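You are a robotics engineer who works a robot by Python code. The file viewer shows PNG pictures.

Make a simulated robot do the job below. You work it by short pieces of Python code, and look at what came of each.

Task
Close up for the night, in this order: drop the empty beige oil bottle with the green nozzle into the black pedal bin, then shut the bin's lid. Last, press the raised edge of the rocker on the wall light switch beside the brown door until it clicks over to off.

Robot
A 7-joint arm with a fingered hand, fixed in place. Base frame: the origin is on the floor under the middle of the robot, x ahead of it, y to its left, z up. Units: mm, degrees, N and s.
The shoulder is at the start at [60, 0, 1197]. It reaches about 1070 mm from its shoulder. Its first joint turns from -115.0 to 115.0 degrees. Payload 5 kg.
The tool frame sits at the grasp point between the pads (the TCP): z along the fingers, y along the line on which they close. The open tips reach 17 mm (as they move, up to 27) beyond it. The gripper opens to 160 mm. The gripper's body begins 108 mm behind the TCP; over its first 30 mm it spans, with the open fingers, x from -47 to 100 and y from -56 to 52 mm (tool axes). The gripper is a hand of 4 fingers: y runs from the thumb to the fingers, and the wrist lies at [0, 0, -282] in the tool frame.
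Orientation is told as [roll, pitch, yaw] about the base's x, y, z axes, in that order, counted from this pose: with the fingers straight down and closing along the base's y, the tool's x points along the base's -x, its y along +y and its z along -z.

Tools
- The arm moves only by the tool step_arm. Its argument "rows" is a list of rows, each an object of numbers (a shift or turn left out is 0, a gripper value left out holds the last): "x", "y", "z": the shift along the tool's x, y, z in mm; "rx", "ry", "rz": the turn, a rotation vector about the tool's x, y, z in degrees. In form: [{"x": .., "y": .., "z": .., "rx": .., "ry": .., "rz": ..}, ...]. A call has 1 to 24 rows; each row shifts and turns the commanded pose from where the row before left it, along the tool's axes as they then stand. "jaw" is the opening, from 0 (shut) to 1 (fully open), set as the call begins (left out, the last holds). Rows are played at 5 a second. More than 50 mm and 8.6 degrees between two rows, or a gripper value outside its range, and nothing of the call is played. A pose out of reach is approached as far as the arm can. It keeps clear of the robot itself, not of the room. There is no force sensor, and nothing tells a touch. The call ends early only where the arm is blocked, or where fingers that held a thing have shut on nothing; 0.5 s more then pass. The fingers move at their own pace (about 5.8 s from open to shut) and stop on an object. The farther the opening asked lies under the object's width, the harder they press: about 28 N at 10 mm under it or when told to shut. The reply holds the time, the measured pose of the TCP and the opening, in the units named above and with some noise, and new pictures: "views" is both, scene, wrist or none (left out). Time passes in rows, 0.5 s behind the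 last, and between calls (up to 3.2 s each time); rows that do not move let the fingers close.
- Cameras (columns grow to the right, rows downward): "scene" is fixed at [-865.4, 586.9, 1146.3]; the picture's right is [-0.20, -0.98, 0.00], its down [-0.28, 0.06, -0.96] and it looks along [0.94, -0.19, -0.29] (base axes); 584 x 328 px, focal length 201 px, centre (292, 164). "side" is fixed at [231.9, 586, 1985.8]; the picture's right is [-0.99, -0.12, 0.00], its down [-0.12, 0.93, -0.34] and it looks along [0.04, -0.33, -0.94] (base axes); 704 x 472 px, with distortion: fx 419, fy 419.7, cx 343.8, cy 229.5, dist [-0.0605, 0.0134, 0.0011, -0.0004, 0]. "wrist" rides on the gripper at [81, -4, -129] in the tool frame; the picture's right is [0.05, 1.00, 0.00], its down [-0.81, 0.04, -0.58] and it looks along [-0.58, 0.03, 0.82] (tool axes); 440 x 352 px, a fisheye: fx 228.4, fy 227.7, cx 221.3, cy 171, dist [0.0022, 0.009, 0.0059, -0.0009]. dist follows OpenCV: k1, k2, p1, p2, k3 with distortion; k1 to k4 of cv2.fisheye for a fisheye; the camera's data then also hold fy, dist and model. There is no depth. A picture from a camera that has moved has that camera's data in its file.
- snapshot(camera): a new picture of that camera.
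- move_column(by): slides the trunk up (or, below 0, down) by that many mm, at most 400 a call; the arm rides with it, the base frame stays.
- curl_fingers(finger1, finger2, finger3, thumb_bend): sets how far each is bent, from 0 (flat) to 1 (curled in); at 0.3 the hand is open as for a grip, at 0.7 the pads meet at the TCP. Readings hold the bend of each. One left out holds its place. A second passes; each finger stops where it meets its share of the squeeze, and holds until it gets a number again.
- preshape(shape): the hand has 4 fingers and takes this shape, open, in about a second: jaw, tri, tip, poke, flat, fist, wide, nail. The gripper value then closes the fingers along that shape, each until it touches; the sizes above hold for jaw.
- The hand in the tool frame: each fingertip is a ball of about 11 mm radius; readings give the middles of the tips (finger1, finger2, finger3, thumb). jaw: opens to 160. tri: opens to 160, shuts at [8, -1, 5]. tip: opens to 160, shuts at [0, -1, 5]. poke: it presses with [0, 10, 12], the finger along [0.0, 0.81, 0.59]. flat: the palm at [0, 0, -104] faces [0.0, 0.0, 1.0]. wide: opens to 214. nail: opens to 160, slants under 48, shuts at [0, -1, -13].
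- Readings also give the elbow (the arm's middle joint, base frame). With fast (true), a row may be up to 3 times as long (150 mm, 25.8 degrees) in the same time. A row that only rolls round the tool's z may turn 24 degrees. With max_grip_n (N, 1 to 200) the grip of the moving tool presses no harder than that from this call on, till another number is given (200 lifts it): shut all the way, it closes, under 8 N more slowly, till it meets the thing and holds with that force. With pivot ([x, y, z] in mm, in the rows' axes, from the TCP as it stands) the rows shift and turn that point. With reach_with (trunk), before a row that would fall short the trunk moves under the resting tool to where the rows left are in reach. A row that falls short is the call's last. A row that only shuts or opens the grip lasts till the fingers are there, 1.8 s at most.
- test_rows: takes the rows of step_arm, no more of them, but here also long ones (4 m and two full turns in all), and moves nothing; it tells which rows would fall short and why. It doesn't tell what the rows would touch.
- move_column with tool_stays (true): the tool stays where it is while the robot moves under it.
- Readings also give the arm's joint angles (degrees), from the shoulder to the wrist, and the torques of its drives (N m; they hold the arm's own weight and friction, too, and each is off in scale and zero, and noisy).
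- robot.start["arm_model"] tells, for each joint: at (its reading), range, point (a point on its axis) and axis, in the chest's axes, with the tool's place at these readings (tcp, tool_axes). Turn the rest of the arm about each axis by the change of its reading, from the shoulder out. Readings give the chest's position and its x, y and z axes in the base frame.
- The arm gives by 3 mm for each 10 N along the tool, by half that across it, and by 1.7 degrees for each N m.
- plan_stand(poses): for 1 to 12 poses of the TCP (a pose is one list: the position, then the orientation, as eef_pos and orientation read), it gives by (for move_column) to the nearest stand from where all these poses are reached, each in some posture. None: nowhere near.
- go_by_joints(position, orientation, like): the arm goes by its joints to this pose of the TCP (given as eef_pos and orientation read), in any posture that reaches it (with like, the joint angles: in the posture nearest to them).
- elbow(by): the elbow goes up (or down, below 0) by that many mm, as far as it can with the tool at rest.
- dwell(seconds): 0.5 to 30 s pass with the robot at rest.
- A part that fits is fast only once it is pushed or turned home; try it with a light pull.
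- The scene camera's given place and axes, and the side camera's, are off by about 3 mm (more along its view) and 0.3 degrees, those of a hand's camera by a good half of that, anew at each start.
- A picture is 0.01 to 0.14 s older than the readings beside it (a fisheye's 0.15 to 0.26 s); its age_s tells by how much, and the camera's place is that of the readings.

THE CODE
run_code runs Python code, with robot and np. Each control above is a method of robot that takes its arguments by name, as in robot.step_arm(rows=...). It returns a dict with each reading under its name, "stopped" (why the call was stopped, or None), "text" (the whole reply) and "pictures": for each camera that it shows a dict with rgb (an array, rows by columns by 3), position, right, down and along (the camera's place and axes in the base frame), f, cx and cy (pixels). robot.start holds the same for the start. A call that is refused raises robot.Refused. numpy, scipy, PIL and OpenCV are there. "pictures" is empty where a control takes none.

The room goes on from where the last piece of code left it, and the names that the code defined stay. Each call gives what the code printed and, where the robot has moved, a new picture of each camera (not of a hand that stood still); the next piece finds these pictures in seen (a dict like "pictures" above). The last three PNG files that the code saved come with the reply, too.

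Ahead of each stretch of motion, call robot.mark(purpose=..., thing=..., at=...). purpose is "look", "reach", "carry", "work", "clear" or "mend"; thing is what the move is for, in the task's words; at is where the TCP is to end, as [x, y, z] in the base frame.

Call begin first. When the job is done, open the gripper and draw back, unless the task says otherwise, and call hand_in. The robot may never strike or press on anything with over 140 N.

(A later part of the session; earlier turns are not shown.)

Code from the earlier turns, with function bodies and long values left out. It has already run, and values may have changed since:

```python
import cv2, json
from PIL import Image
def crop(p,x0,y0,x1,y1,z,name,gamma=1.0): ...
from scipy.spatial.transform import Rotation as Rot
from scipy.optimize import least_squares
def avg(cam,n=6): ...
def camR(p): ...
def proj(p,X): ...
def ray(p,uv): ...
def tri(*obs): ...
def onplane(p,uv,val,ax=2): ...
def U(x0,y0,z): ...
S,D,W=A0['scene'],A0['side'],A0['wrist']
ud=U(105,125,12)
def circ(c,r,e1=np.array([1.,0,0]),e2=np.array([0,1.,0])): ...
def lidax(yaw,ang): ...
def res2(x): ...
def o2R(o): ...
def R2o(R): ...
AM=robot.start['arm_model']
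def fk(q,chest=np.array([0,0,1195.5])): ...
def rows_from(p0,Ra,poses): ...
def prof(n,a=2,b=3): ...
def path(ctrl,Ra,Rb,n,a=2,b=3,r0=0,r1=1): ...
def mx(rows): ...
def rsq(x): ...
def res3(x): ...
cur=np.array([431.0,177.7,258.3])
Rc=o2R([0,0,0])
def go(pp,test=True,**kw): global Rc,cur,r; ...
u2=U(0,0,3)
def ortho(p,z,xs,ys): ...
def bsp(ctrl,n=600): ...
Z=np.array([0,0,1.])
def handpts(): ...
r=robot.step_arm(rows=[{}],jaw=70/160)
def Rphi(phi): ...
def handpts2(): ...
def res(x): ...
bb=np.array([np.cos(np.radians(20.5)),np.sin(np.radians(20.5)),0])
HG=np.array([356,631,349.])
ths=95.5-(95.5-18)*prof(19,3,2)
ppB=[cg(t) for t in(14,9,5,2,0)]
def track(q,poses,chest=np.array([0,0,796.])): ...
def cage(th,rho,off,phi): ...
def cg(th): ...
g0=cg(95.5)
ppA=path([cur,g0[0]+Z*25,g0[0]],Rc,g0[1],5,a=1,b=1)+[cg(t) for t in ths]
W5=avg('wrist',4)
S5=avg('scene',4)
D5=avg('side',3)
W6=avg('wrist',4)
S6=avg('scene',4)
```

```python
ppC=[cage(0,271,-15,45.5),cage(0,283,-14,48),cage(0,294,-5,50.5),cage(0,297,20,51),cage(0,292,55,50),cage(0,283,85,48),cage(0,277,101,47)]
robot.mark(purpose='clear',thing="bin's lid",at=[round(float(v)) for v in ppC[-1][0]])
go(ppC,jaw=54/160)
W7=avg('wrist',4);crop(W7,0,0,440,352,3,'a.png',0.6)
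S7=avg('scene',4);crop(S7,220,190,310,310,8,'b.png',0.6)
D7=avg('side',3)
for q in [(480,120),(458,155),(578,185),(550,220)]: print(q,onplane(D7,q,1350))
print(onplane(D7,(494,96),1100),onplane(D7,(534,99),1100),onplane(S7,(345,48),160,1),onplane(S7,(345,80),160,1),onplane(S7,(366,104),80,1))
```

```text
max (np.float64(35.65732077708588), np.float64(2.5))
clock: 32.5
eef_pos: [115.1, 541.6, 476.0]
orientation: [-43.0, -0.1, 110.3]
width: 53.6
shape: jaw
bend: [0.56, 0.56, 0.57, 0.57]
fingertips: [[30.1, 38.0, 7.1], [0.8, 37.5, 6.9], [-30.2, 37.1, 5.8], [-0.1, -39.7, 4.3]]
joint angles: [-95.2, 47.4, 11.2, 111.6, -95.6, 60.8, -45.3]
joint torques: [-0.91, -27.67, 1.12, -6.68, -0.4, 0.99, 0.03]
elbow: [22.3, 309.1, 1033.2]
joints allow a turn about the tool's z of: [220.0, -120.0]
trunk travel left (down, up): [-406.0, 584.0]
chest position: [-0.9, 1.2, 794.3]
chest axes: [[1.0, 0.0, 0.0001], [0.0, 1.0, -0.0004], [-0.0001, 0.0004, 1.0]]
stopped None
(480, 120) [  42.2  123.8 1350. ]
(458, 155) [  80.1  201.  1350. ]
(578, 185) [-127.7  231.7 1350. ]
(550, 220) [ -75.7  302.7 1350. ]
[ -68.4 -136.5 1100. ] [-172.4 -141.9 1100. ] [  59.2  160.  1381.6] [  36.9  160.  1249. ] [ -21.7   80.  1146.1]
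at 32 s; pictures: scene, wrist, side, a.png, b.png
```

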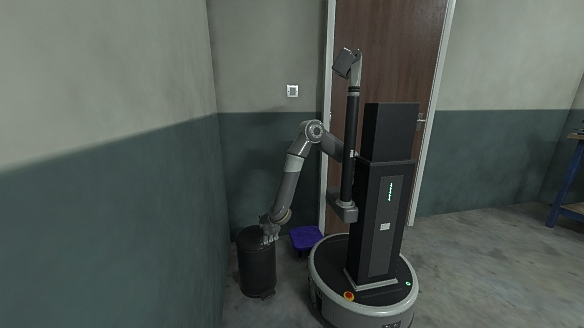

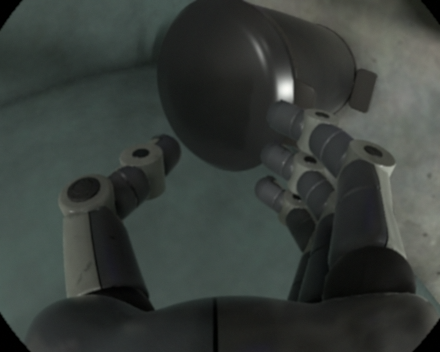

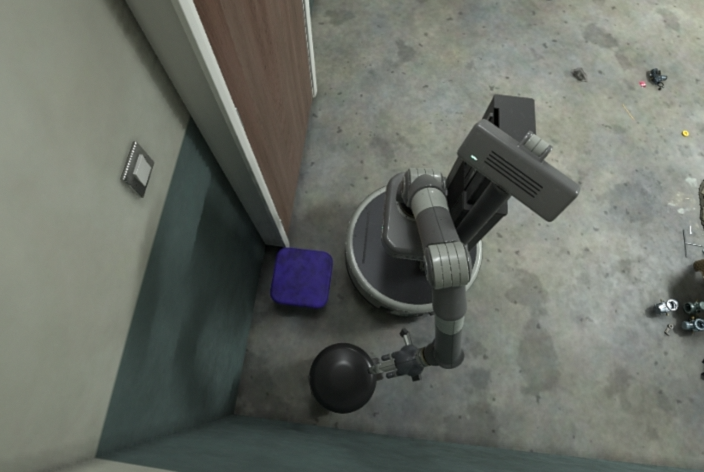

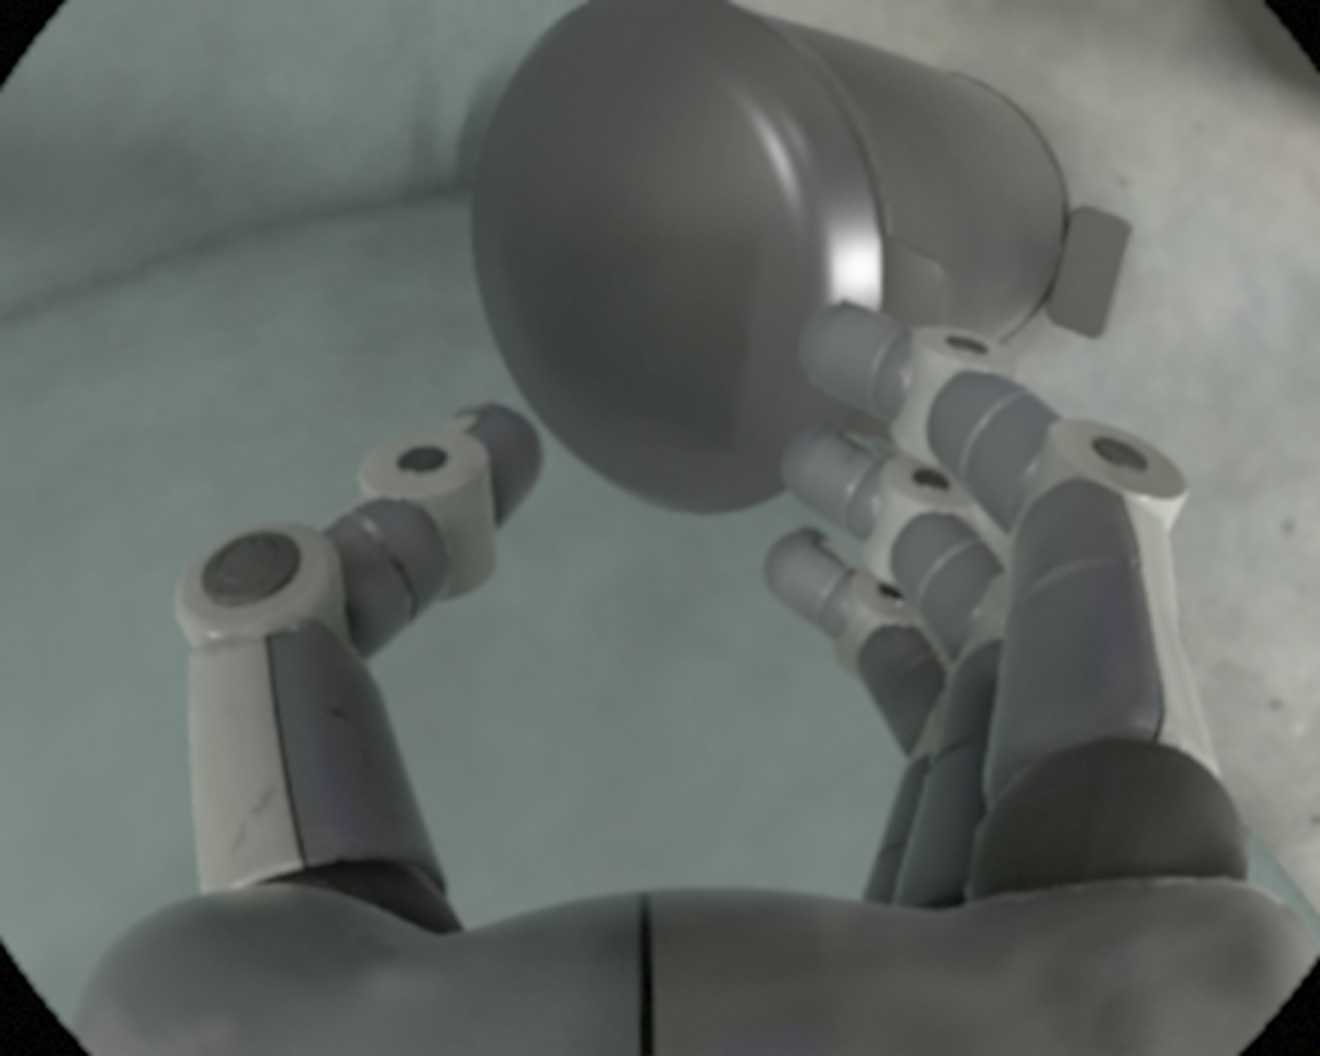

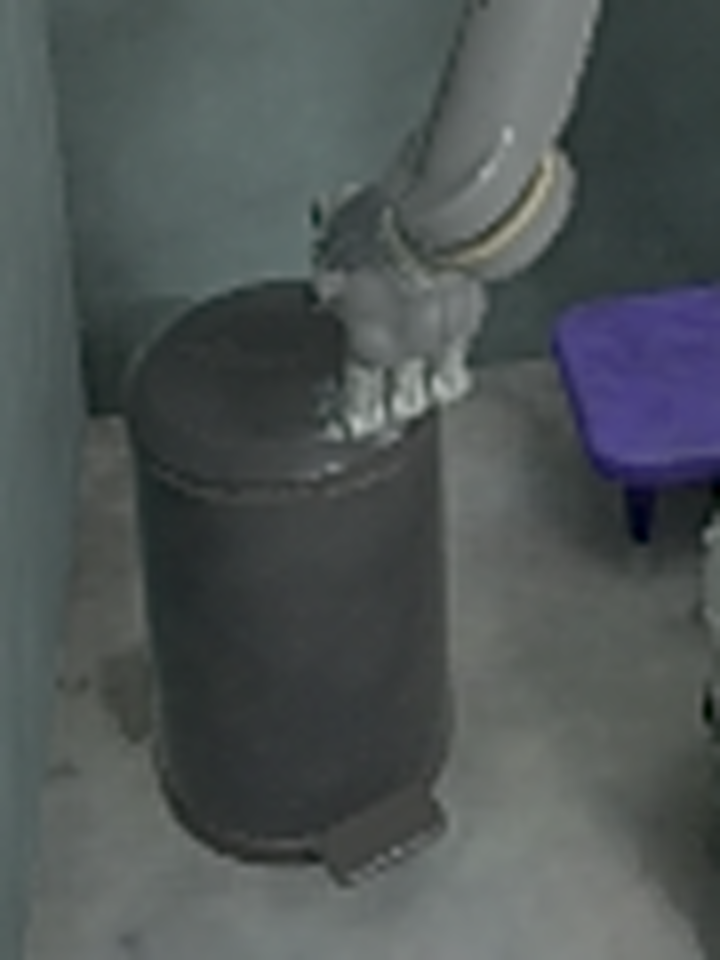

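```python
robot.mark(purpose='reach',thing='rocker on the wall light switch',at=[660,250,1258])
r=robot.preshape(shape='poke');print(r['text'])
W8=avg('wrist',3);crop(W8,0,0,440,352,3,'a.png',0.6)
```

```text
clock: 34.1
eef_pos: [115.1, 541.5, 476.3]
orientation: [-43.1, -0.1, 110.2]
width: 0.0
shape: poke
bend: [0.81, 0.78, 0.8, 0.87]
fingertips: [[29.6, 11.1, -36.1], [-0.3, 18.4, -35.1], [-30.0, 12.8, -35.8], [0.2, 0.9, 3.7]]
joint angles: [-95.2, 47.4, 11.2, 111.5, -95.5, 60.9, -45.3]
joint torques: [-0.21, -27.2, 1.08, -6.61, -0.58, 0.9, 0.05]
elbow: [22.3, 309.1, 1033.2]
trunk travel left (down, up): [-406.0, 584.0]
chest position: [-0.9, 1.1, 794.3]
chest axes: [[1.0, 0.0, 0.0], [0.0, 1.0, -0.0003], [0.0, 0.0003, 1.0]]
at 34 s; pictures: scene, wrist, side, a.png
```

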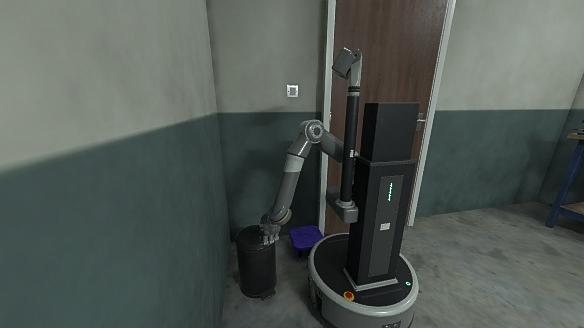

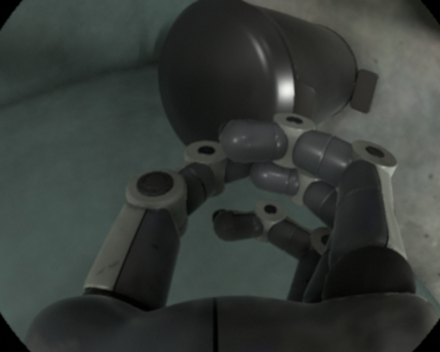

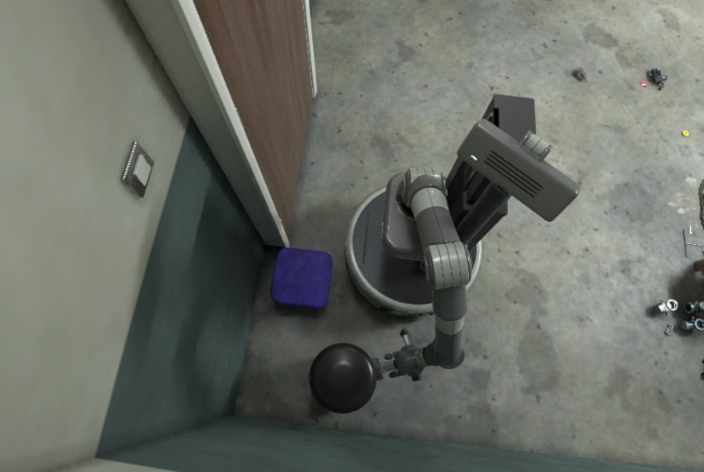

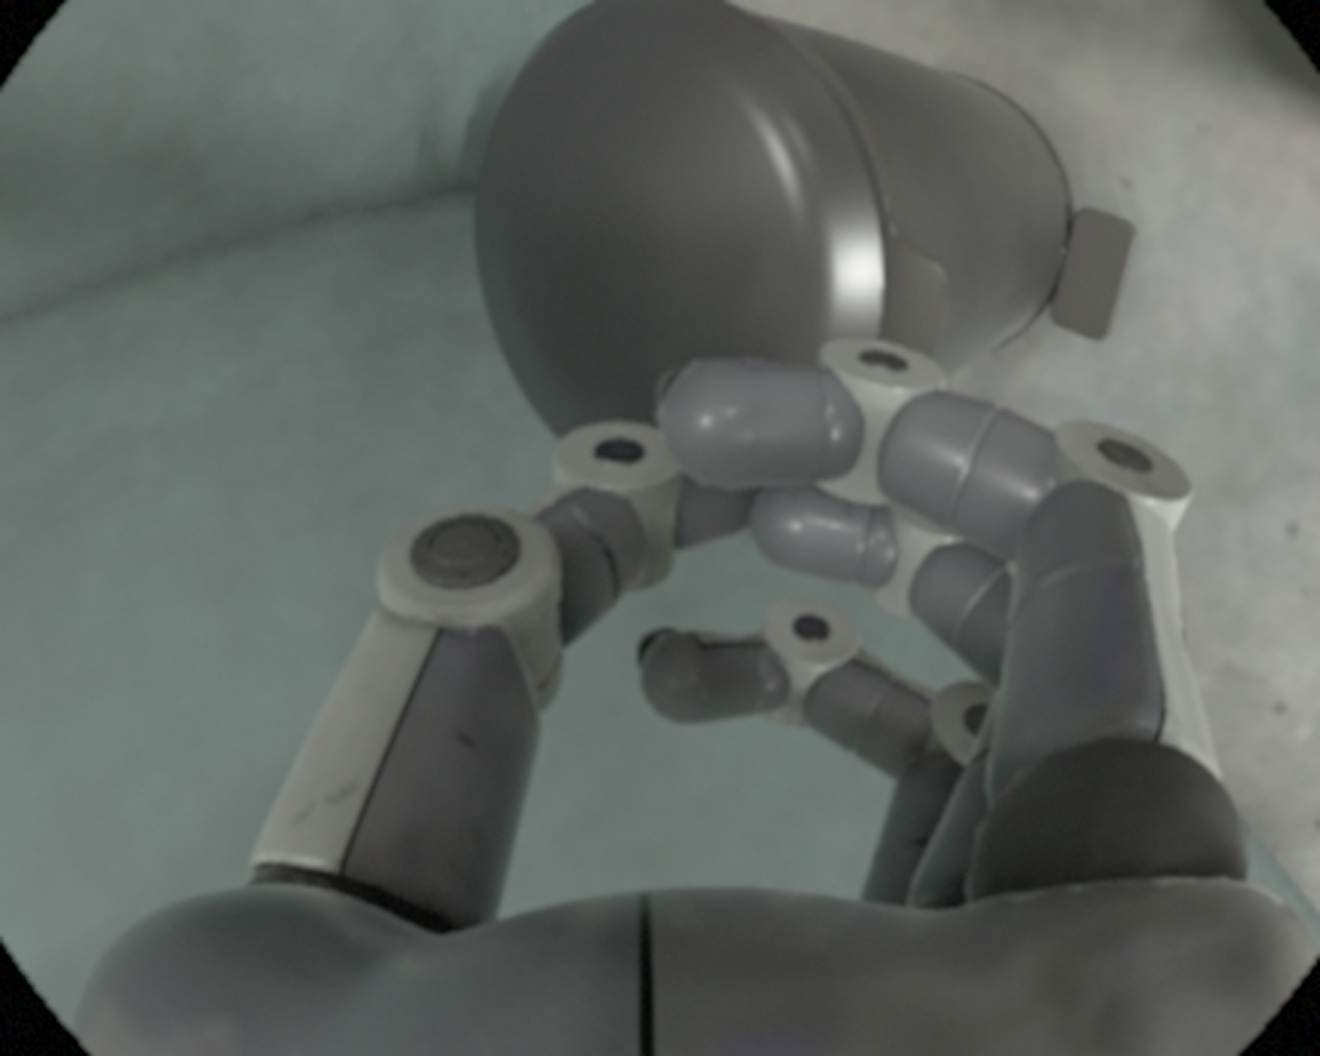

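```python
def Rsw(al):
    a=np.radians(al);z=np.array([np.cos(a),0,np.sin(a)]);x=np.array([0,-1.,0]);return np.c_[x,np.cross(z,x),z]
Rs=Rsw(15);presw=np.array([610,250,1258.])
pp=path([cur,[300,560,620],[520,420,950],[540,270,1220],presw],Rc,Rs,24,a=1,b=2)
rows=rows_from(cur,Rc,pp);print(mx(rows));print(robot.test_rows(rows=rows)['text'])
ch=np.array([0,0,795.])
for q,(p,R) in zip(track(r['joint angles'],pp),pp): print(p,q,fk(q,ch)[2][3],fk(q,ch)[2][5])
print([onplane(D,ud(*q),678,0) for q in [(378,597),(452,352),(560,515),(483,738)]])
```

```text
(np.float64(44.54845530430882), np.float64(2.8882037670496867))
every row is in reach
fingertips at the last pose, as now bent (base frame): [[578.0, 220.0, 1238.0], [580.0, 250.0, 1232.0], [578.0, 280.0, 1237.0], [613.0, 250.0, 1258.0]]
[132.1 542.3 490. ] [-94.6  45.9  10.2 112.3 -96.   61.2 -46.5] [  28.3  303.1 1036.4] [-53.3 475.4 690.3]
[166.3 543.9 518.5] [-93.5  43.    8.2 113.4 -96.7  62.1 -48.8] [  36.3  291.4 1051.2] [-29.4 478.  709.1]
[199.5 543.4 548.2] [-92.5  40.1   6.2 114.6 -97.5  62.9 -51.1] [  43.5  278.5 1065.7] [ -6.  478.8 728.7]
[231.5 540.9 579. ] [-91.6  37.1   4.2 115.7 -98.6  63.8 -53.3] [  49.8  264.3 1079.9] [ 16.8 477.7 749. ]
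[262.3 536.2 610.9] [-90.7  34.    2.1 116.8 -99.9  64.7 -55.6] [  55.3  248.9 1093.7] [ 38.7 474.8 769.9]
[291.6 529.6 643.7] [ -90.    30.9    0.1  117.8 -101.3   65.6  -57.7] [  60.1  232.2 1106.9] [ 59.9 470.1 791.4]
[319.5 521.1 677.4] [ -89.2   27.7   -2.   118.9 -102.9   66.5  -59.9] [  64.3  214.3 1119.4] [ 80.1 463.8 813.4]
[345.7 510.8 711.9] [ -88.5   24.4   -4.   119.8 -104.7   67.4  -62.1] [  67.7  195.2 1131.2] [ 99.3 455.8 835.9]
[370.3 498.9 747.1] [ -87.9   21.1   -5.9  120.7 -106.7   68.3  -64.4] [  70.6  175.1 1142.1] [117.5 446.4 858.7]
[393.3 485.4 782.8] [ -87.2   17.7   -7.8  121.4 -108.8   69.3  -66.7] [  72.9  154.  1151.9] [134.7 435.7 881.8]
[414.5 470.6 819. ] [ -86.5   14.2   -9.5  122.  -111.    70.3  -69.1] [  74.6  132.  1160.5] [150.8 423.8 905.2]
[434.1 454.6 855.7] [ -85.8   10.8  -11.1  122.4 -113.3   71.2  -71.6] [  75.7  109.5 1167.9] [165.9 411.  928.8]
[451.9 437.6 892.8] [ -85.     7.4  -12.5  122.6 -115.7   72.1  -74.2] [  76.2   86.6 1173.8] [179.9 397.3 952.7]
[468.1 419.8 930.3] [ -84.1    4.   -13.7  122.5 -118.    72.8  -76.8] [  76.1   63.7 1178.4] [192.9 382.9 976.9]
[482.6 401.3 968.2] [ -83.1    0.7  -14.7  122.2 -120.3   73.4  -79.5] [  75.2   41.2 1181.5] [ 205.   368.  1001.3]
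[ 495.7  382.4 1006.3] [ -82.1   -2.4  -15.6  121.6 -122.5   73.8  -82.2] [  73.6   19.7 1183.3] [ 216.3  352.8 1025.9]
[ 507.7  363.  1044.6] [ -80.9   -5.3  -16.3  120.6 -124.6   73.8  -84.7] [  71.3   -0.4 1183.9] [ 227.3  337.3 1050.6]
[ 519.2  343.3 1082.8] [ -79.7   -8.   -17.1  119.3 -126.6   73.3  -87. ] [  68.6  -18.4 1183.5] [ 238.4  321.7 1075.3]
[ 530.7  323.3 1121. ] [ -78.5  -10.2  -18.   117.5 -128.4   72.3  -88.9] [  65.7  -33.7 1182.5] [ 250.2  305.8 1100. ]
[ 543.2  303.3 1158.7] [ -77.3  -11.9  -19.1  115.4 -130.    70.7  -90.3] [  63.2  -45.5 1181.4] [ 263.8  290.1 1124.3]
[ 558.2  283.5 1195.7] [ -76.1  -12.9  -20.8  112.6 -131.6   68.2  -90.9] [  61.6  -52.7 1180.5] [ 280.6  274.6 1147.9]
[ 578.8  264.8 1230.4] [ -74.9  -12.7  -23.3  109.1 -133.1   64.7  -90. ] [  62.2  -52.4 1180.5] [ 303.6  260.3 1169.4]
[ 598.1  254.2 1250.2] [ -74.1  -11.4  -25.6  106.2 -134.3   61.6  -87.8] [  65.1  -45.1 1181.4] [ 324.9  252.7 1180.5]
[ 610.  250. 1258.] [ -73.6  -10.2  -27.1  104.6 -135.    59.8  -86. ] [  67.7  -38.3 1182.1] [ 337.9  250.  1184. ]
[array([ 678. ,  268. , 1266.5]), array([ 678. ,  223.6, 1268.2]), array([ 678. ,  229.5, 1222.4]), array([ 678. ,  273.2, 1224.5])]
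at 34 s; pictures: scene, wrist, side
```

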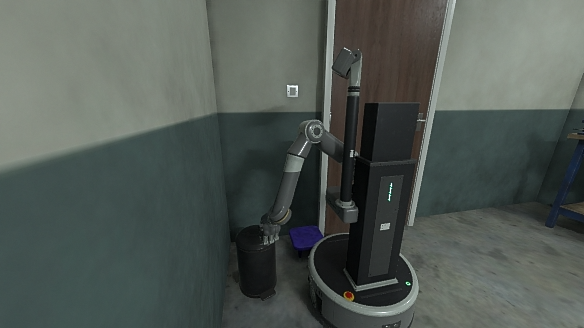

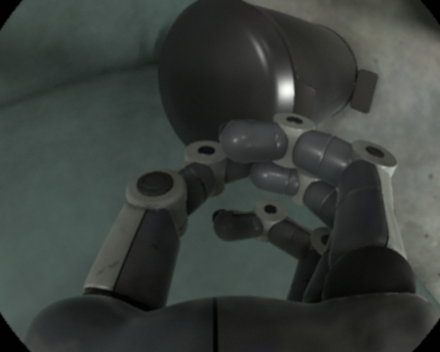

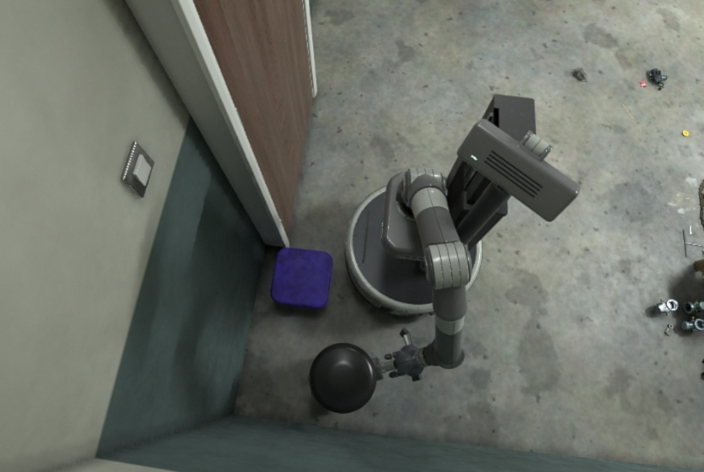

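```python
pp=path([cur,[370,580,580],[590,470,930],[570,285,1210],presw],Rc,Rs,24,a=1,b=2)
rows=rows_from(cur,Rc,pp);print(mx(rows));print(robot.test_rows(rows=rows)['text'])
for q,(p,R) in zip(track(r['joint angles'],pp),pp): print(p,q,fk(q,ch)[2][3],fk(q,ch)[2][5])
```

```text
(np.float64(46.636707452392045), np.float64(2.8882037670496867))
every row is in reach
fingertips at the last pose, as now bent (base frame): [[578.0, 219.0, 1238.0], [581.0, 249.0, 1232.0], [578.0, 279.0, 1237.0], [613.0, 249.0, 1258.0]]
[135.9 543.9 485.2] [-94.4  46.6  10.  112.  -96.4  60.8 -46. ] [  29.6  306.  1032.9] [-49.4 476.9 685.5]
[177.9 548.9 504.8] [-92.8  45.    7.4 112.4 -98.   60.8 -47.6] [  40.2  300.3 1041. ] [-17.7 483.  695.5]
[218.9 552.2 526.8] [-91.3  43.3   4.9 112.7 -99.6  60.8 -49.1] [  50.1  293.6 1049.6] [ 13.5 487.6 707.4]
[258.6 553.7 551.2] [ -89.8   41.5    2.4  113.  -101.2   60.9  -50.8] [  59.3  285.6 1058.7] [ 43.9 490.6 721.2]
[296.7 553.2 578.1] [ -88.4   39.5    0.   113.2 -102.9   60.9  -52.4] [  67.6  276.3 1068.4] [ 73.2 491.8 737.2]
[332.8 550.6 607.4] [ -87.2   37.4   -2.3  113.3 -104.5   61.   -54.1] [  74.8  265.6 1078.5] [101.1 491.1 755.1]
[366.7 545.7 639.1] [ -86.    35.1   -4.6  113.5 -106.2   61.2  -55.9] [  80.9  253.3 1089.2] [127.4 488.4 775.1]
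[398.1 538.7 672.8] [ -85.    32.5   -6.8  113.7 -107.8   61.4  -57.7] [  85.7  239.4 1100.3] [151.7 483.7 796.8]
[426.8 529.5 708.4] [ -84.1   29.8   -8.9  114.  -109.5   61.7  -59.6] [  89.3  224.  1111.5] [173.9 477.1 820.1]
[452.5 518.2 745.6] [ -83.4   26.9  -11.   114.2 -111.2   62.1  -61.5] [  91.8  206.9 1122.7] [193.9 468.5 844.7]
[475.4 505.  784.1] [ -82.7   23.8  -12.9  114.5 -113.    62.6  -63.6] [  93.   188.5 1133.5] [211.6 458.2 870.2]
[495.3 490.  823.4] [ -82.2   20.6  -14.7  114.7 -114.8   63.2  -65.7] [  93.3  168.6 1143.8] [227.1 446.3 896.6]
[512.6 473.3 863.4] [ -81.7   17.3  -16.4  114.9 -116.7   63.9  -68. ] [  92.8  147.6 1153.3] [240.5 433.  923.4]
[527.2 455.3 903.9] [ -81.3   13.9  -17.9  115.  -118.6   64.6  -70.4] [  91.5  125.6 1161.7] [252.  418.4 950.4]
[539.4 435.9 944.5] [ -80.9   10.4  -19.2  114.9 -120.6   65.4  -72.8] [  89.7  102.8 1168.9] [261.8 402.6 977.6]
[549.5 415.4 985.1] [ -80.5    6.9  -20.3  114.8 -122.7   66.2  -75.4] [  87.4   79.6 1174.7] [ 270.2  385.9 1004.7]
[ 557.9  393.9 1025.7] [ -79.9    3.5  -21.2  114.4 -124.7   66.8  -78. ] [  84.7   56.4 1179.1] [ 277.4  368.3 1031.7]
[ 564.8  371.5 1066. ] [ -79.2    0.1  -21.8  113.8 -126.7   67.2  -80.5] [  81.5   33.8 1181.9] [ 284.   349.9 1058.5]
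[ 570.8  348.3 1106. ] [ -78.4   -3.   -22.4  113.  -128.6   67.2  -82.9] [  78.1   12.4 1183.4] [ 290.4  330.8 1085. ]
[ 576.6  324.3 1145.6] [ -77.5   -5.9  -23.   111.8 -130.4   66.7  -85. ] [  74.4   -7.1 1183.7] [ 297.2  311.1 1111.1]
[ 583.1  299.7 1184.6] [ -76.4   -8.3  -23.8  110.1 -132.    65.6  -86.6] [  70.8  -23.7 1183.2] [ 305.4  290.8 1136.8]
[ 592.4  274.6 1222.8] [ -75.3  -10.1  -25.   107.9 -133.5   63.5  -87.4] [  68.   -35.9 1182.3] [ 317.2  270.1 1161.8]
[ 602.5  257.9 1246.9] [ -74.5  -10.5  -26.4  105.9 -134.5   61.4  -86.9] [  67.5  -39.5 1182. ] [ 329.3  256.4 1177.2]
[ 610.  250. 1258.] [ -74.   -10.3  -27.5  104.6 -135.    59.9  -86.1] [  68.1  -38.6 1182. ] [ 337.9  250.  1184. ]
at 34 s; pictures: scene, wrist, side
```

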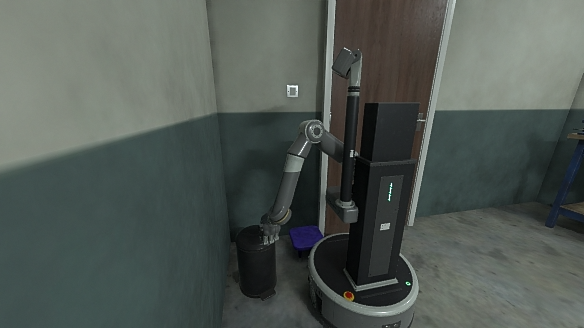

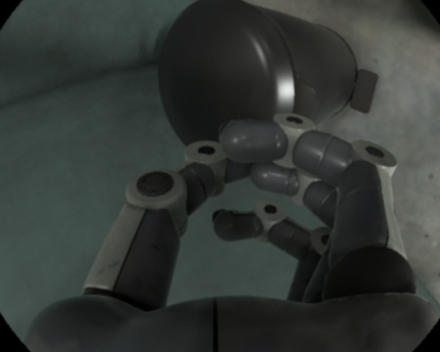

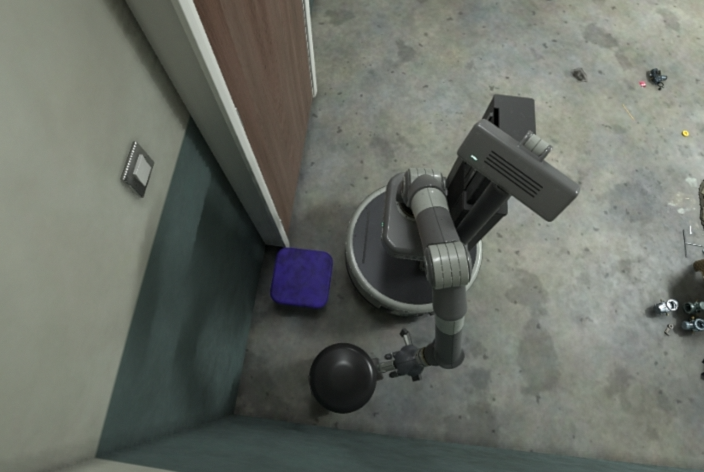

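```python
presw=np.array([608,282,1250.])
pp=path([cur,[370,580,580],[590,480,930],[570,325,1200],presw],Rc,Rs,24,a=1,b=3)
go(pp)
W9=avg('wrist',6);crop(W9,0,0,440,352,3,'a.png',0.9)
D9=avg('side',6);crop(D9,105,120,265,260,7,'b.png',0.8)
S9=avg('scene',4)
```

```text
max (np.float64(46.8483750945537), np.float64(2.9539380494519514))
clock: 39.4
eef_pos: [608.3, 282.0, 1249.4]
orientation: [-104.9, 0.1, 90.1]
width: 0.0
shape: poke
bend: [0.81, 0.81, 0.81, 0.35]
fingertips: [[30.1, 13.7, -38.8], [-0.3, 14.1, -38.7], [-29.7, 14.7, -38.7], [0.3, -0.2, 4.1]]
joint angles: [-75.9, -6.9, -27.5, 103.0, -134.5, 62.1, -86.0]
joint torques: [-0.15, -10.43, 1.41, -13.01, -1.69, 0.26, 0.07]
elbow: [76.6, -17.5, 1187.7]
joints allow a turn about the tool's z of: [260.0, -80.0]
trunk travel left (down, up): [-406.0, 584.0]
chest position: [-0.9, 1.1, 794.5]
chest axes: [[1.0, 0.0, 0.0], [0.0, 1.0, -0.0003], [0.0, 0.0003, 1.0]]
stopped None
at 39 s; pictures: scene, wrist, side, a.png, b.png
```

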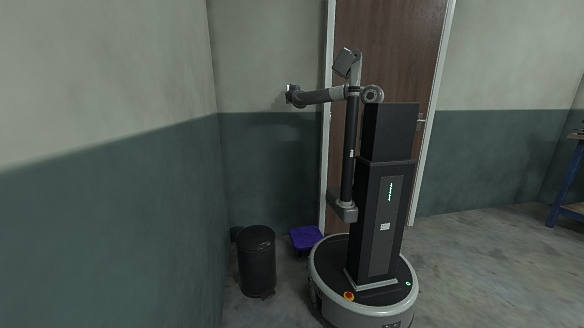

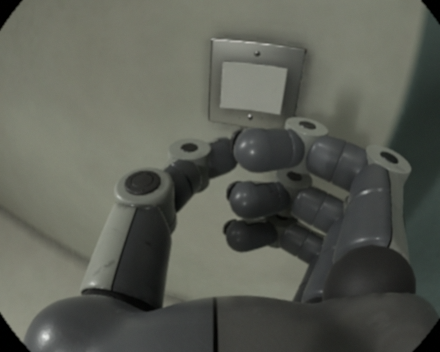

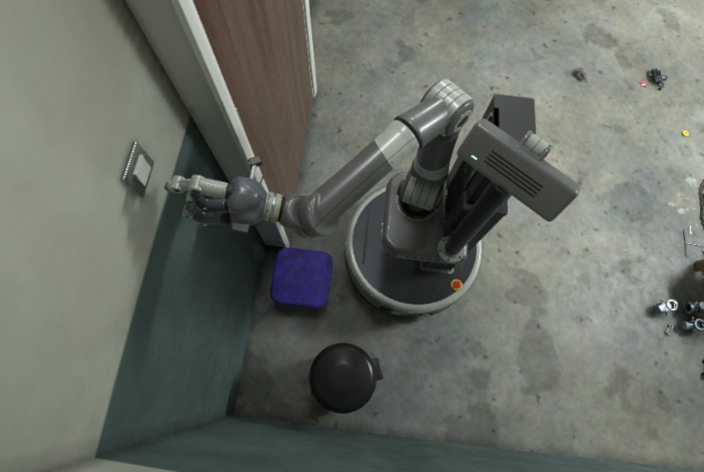

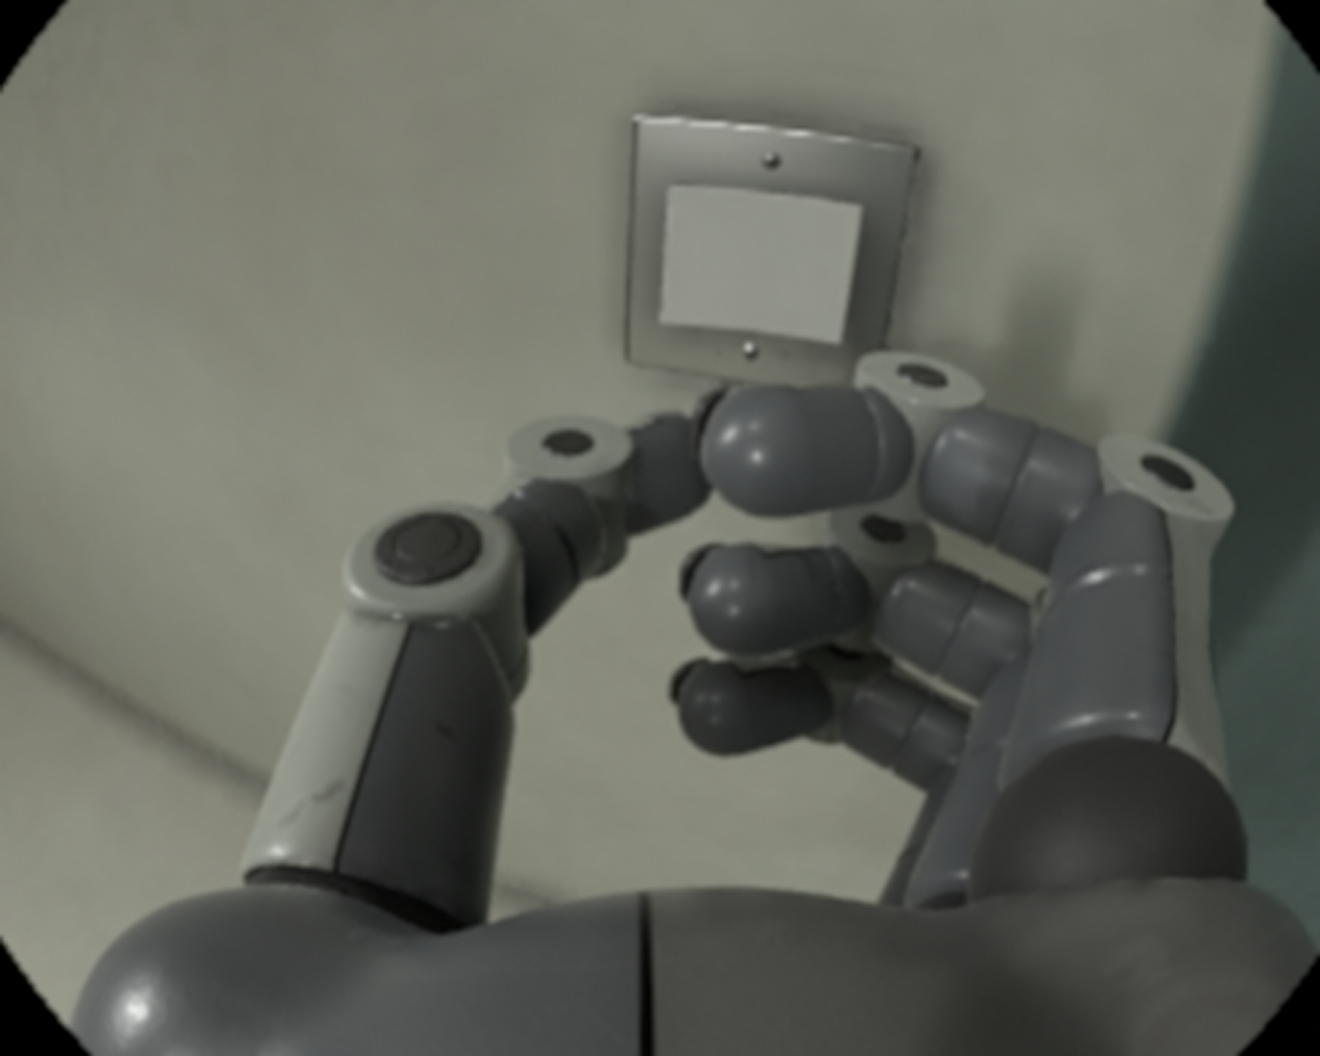

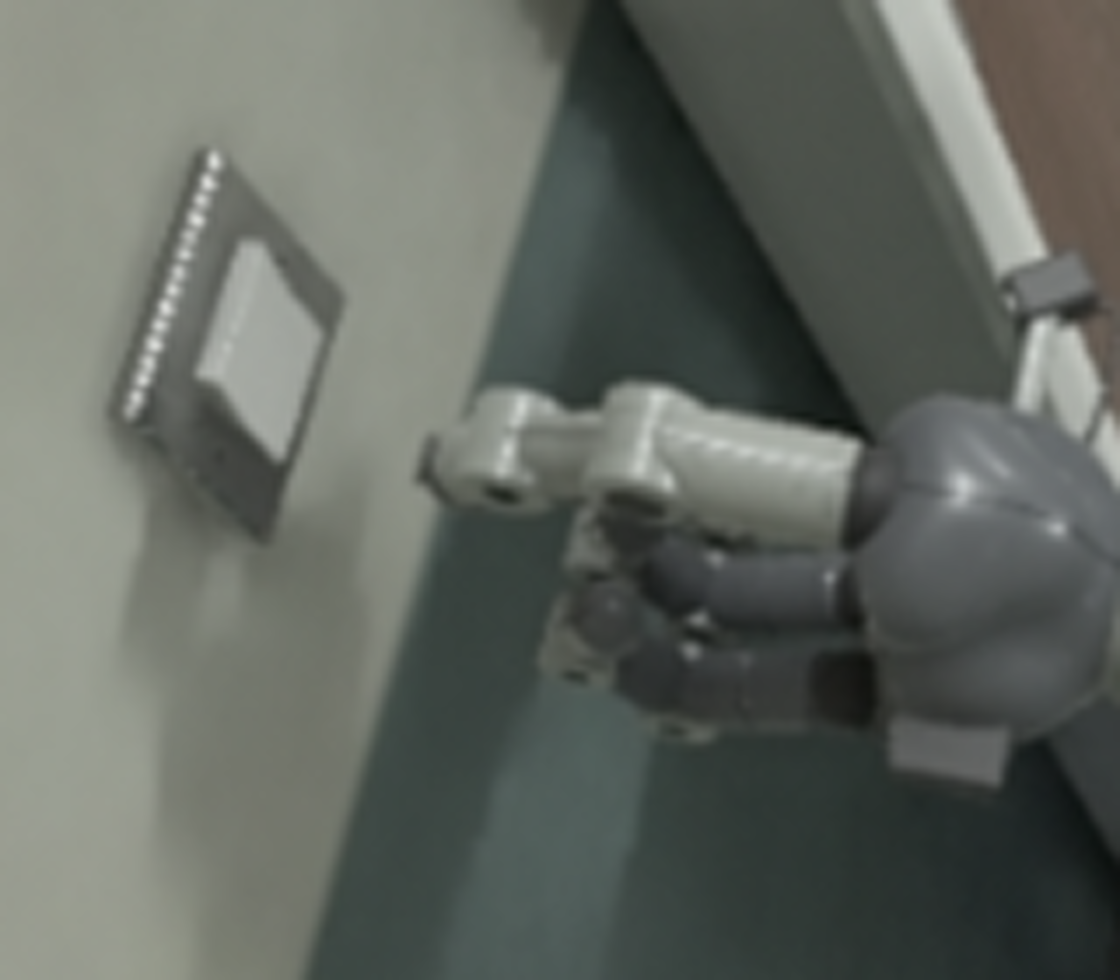

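```python
crop(W9,200,30,320,135,9,'a.png',1.0)
tipc=np.array(r['eef_pos'])+o2R(r['orientation'])@np.array(r['fingertips'][3]);print('tip',tipc)
im=np.array(Image.open('b.png'))
q=proj(D9,tipc)[0];qq=(q-[105,120]+.5)*7-.5;print(qq)
sp=np.random.randn(3000,3);sp=tipc+11*sp/np.linalg.norm(sp,axis=1)[:,None]
hull=cv2.convexHull(((proj(D9,sp)-[105,120]+.5)*7-.5).astype(np.int32));cv2.polylines(im,[hull],True,(255,0,0),1)
qc=(proj(D9,W9['position'])[0]-[105,120]+.5)*7-.5;cv2.circle(im,tuple(int(v) for v in qc),4,(255,0,0),-1)
Image.fromarray(im).save('b.png')
for off in([0,0],[-1.0,1.0]):
  print(off)
  for n,a,b in [('screwR',(771,160),(484,388)),('screwL',(751,349),(377,717)),('pTR',(634,117),(372,197)),('pTL',(627,358),(222,660)),('pBR',(918,149),(597,455)),('rTR',(669,185),(452,352)),('rTL',(661,322),(378,597)),('rBR',(862,205),(560,515)),('rBL',(840,344),(483,738))]:
    print(n,*tri((W9,u2(*a)),(D,ud(*b)+off)))
```

```text
tip [ 612.2  281.7 1250.6]
[455.5 477. ]
[0, 0]
screwR [ 685.   220.4 1243.5] [-0.2 -0.6 -0.1  1.4]
screwL [ 685.4  280.4 1243.3] [-0.1 -0.2  0.1  0.5]
pTR [ 688.4  210.7 1285.7] [-0.4 -1.  -0.4  2.1]
pTL [ 688.   291.1 1284.6] [-0.2 -0.4  0.1  0.7]
pBR [ 685.4  210.7 1202.9] [-0.1 -0.4 -0.   1.1]
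rTR [ 675.5  229.5 1270.5] [-0.4 -0.9 -0.2  2.1]
rTL [ 674.8  271.8 1270.3] [-0.2 -0.5  0.1  1. ]
rBR [ 680.7  229.2 1216.4] [-0.1 -0.4  0.   1.1]
rBL [ 681.6  272.2 1216.3] [-0.2 -0.5  0.2  1.1]
[-1.0, 1.0]
screwR [ 686.9  220.9 1243.6] [-0.1 -0.2 -0.   0.5]
screwL [ 687.4  281.5 1243.4] [ 0.   0.1 -0.  -0.1]
pTR [ 689.8  211.2 1286. ] [-0.2 -0.5 -0.2  1.2]
pTL [ 689.6  292.2 1285. ] [-0.  -0.   0.   0.1]
pBR [ 687.6  211.  1202.6] [-0.  -0.1 -0.   0.3]
rTR [ 677.2  230.1 1270.8] [-0.2 -0.5 -0.1  1.2]
rTL [ 676.6  272.8 1270.6] [-0.1 -0.1  0.   0.3]
rBR [ 682.9  229.7 1216.2] [-0.  -0.1  0.   0.3]
rBL [ 683.8  273.2 1216.1] [-0.1 -0.2  0.1  0.4]
at 39 s; pictures: a.png, b.png
```

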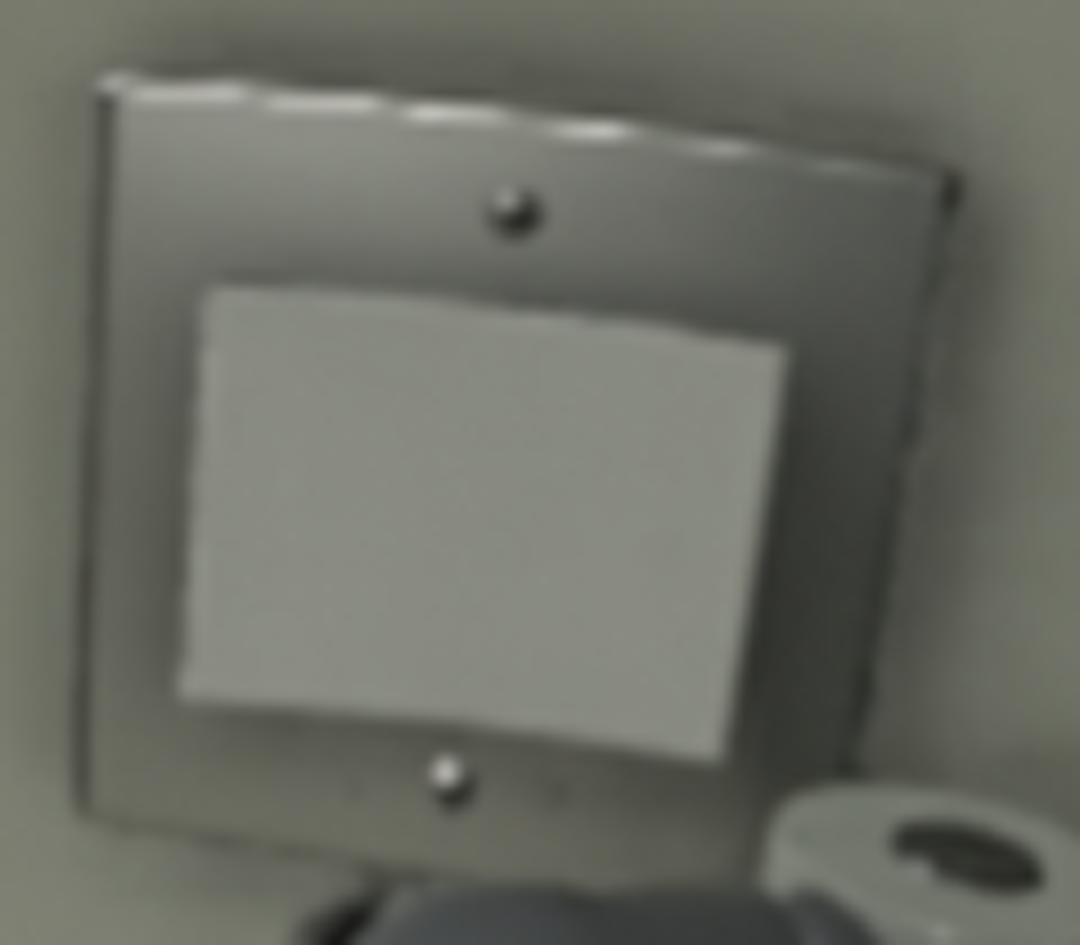

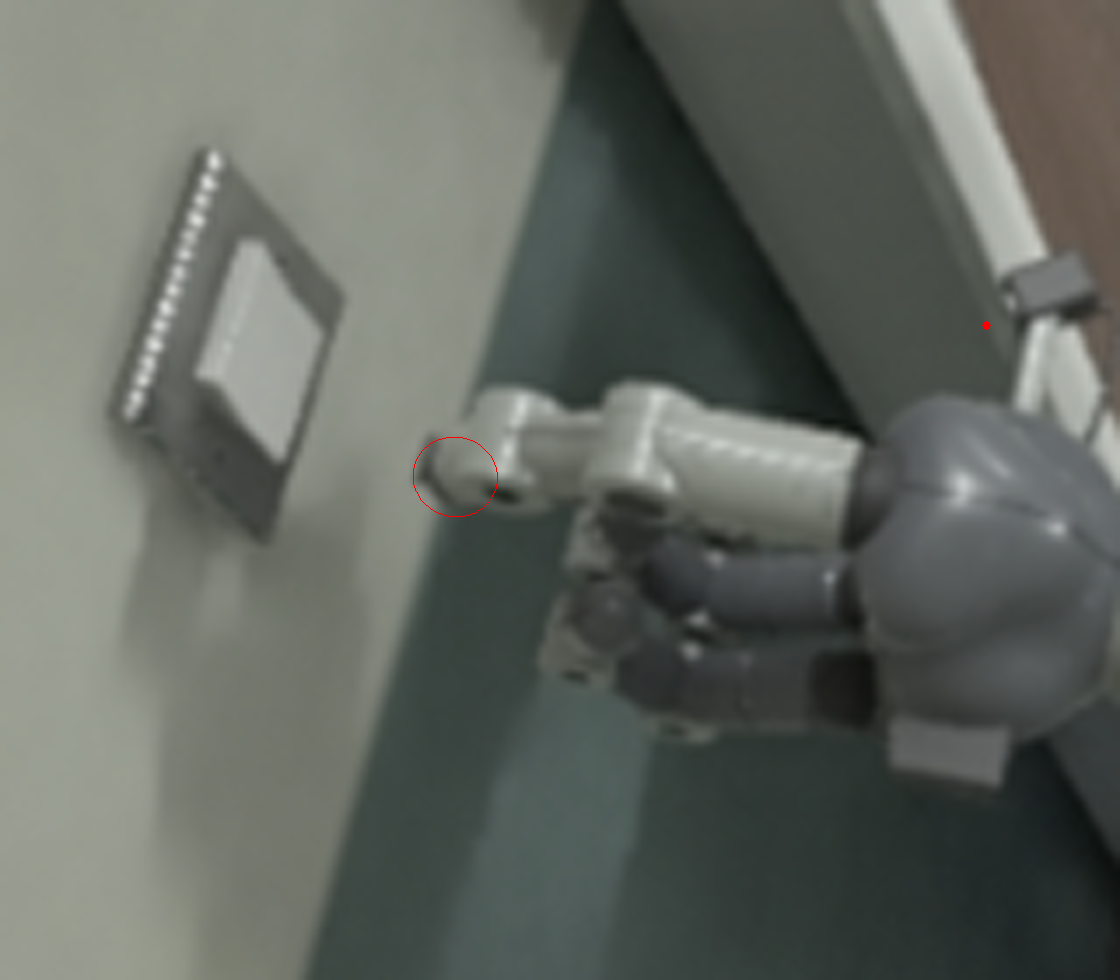

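```python
e=np.array([669.5,251.5,1263.])
pp=path([cur,[622,262,1259],[634,251.5,1263],[653,251.5,1263]],Rc,Rs,5,a=1,b=1)+[(np.array([x,251.5,1263]),Rs) for x in(658,661.5,664,666,668,669.5)]
robot.mark(purpose='work',thing='rocker on the wall light switch',at=[670,252,1263])
go(pp)
W10=avg('wrist',6);crop(W10,120,60,340,240,5,'a.png',0.8)
D10=avg('side',6);crop(D10,105,125,195,215,11,'b.png',0.8)
```

```text
max (np.float64(14.662353494579238), np.float64(0.0))
clock: 41.8
eef_pos: [666.3, 250.8, 1263.8]
orientation: [-105.1, 0.1, 90.1]
width: 0.0
shape: poke
bend: [0.81, 0.81, 0.81, 0.34]
fingertips: [[30.1, 13.7, -38.8], [-0.3, 14.1, -38.7], [-29.7, 14.7, -38.7], [0.4, 1.8, 3.1]]
joint angles: [-71.2, -2.9, -33.0, 97.3, -133.1, 49.8, -78.3]
joint torques: [1.22, -10.04, -1.44, -13.08, -0.9, 0.22, 0.07]
elbow: [85.2, 6.3, 1182.7]
joints allow a turn about the tool's z of: [250.0, -90.0]
trunk travel left (down, up): [-406.0, 584.0]
chest position: [-1.4, 0.9, 794.6]
chest axes: [[1.0, 0.0001, 0.0007], [-0.0001, 1.0, -0.0001], [-0.0007, 0.0001, 1.0]]
stopped None
at 42 s; pictures: scene, wrist, side, a.png, b.png
```

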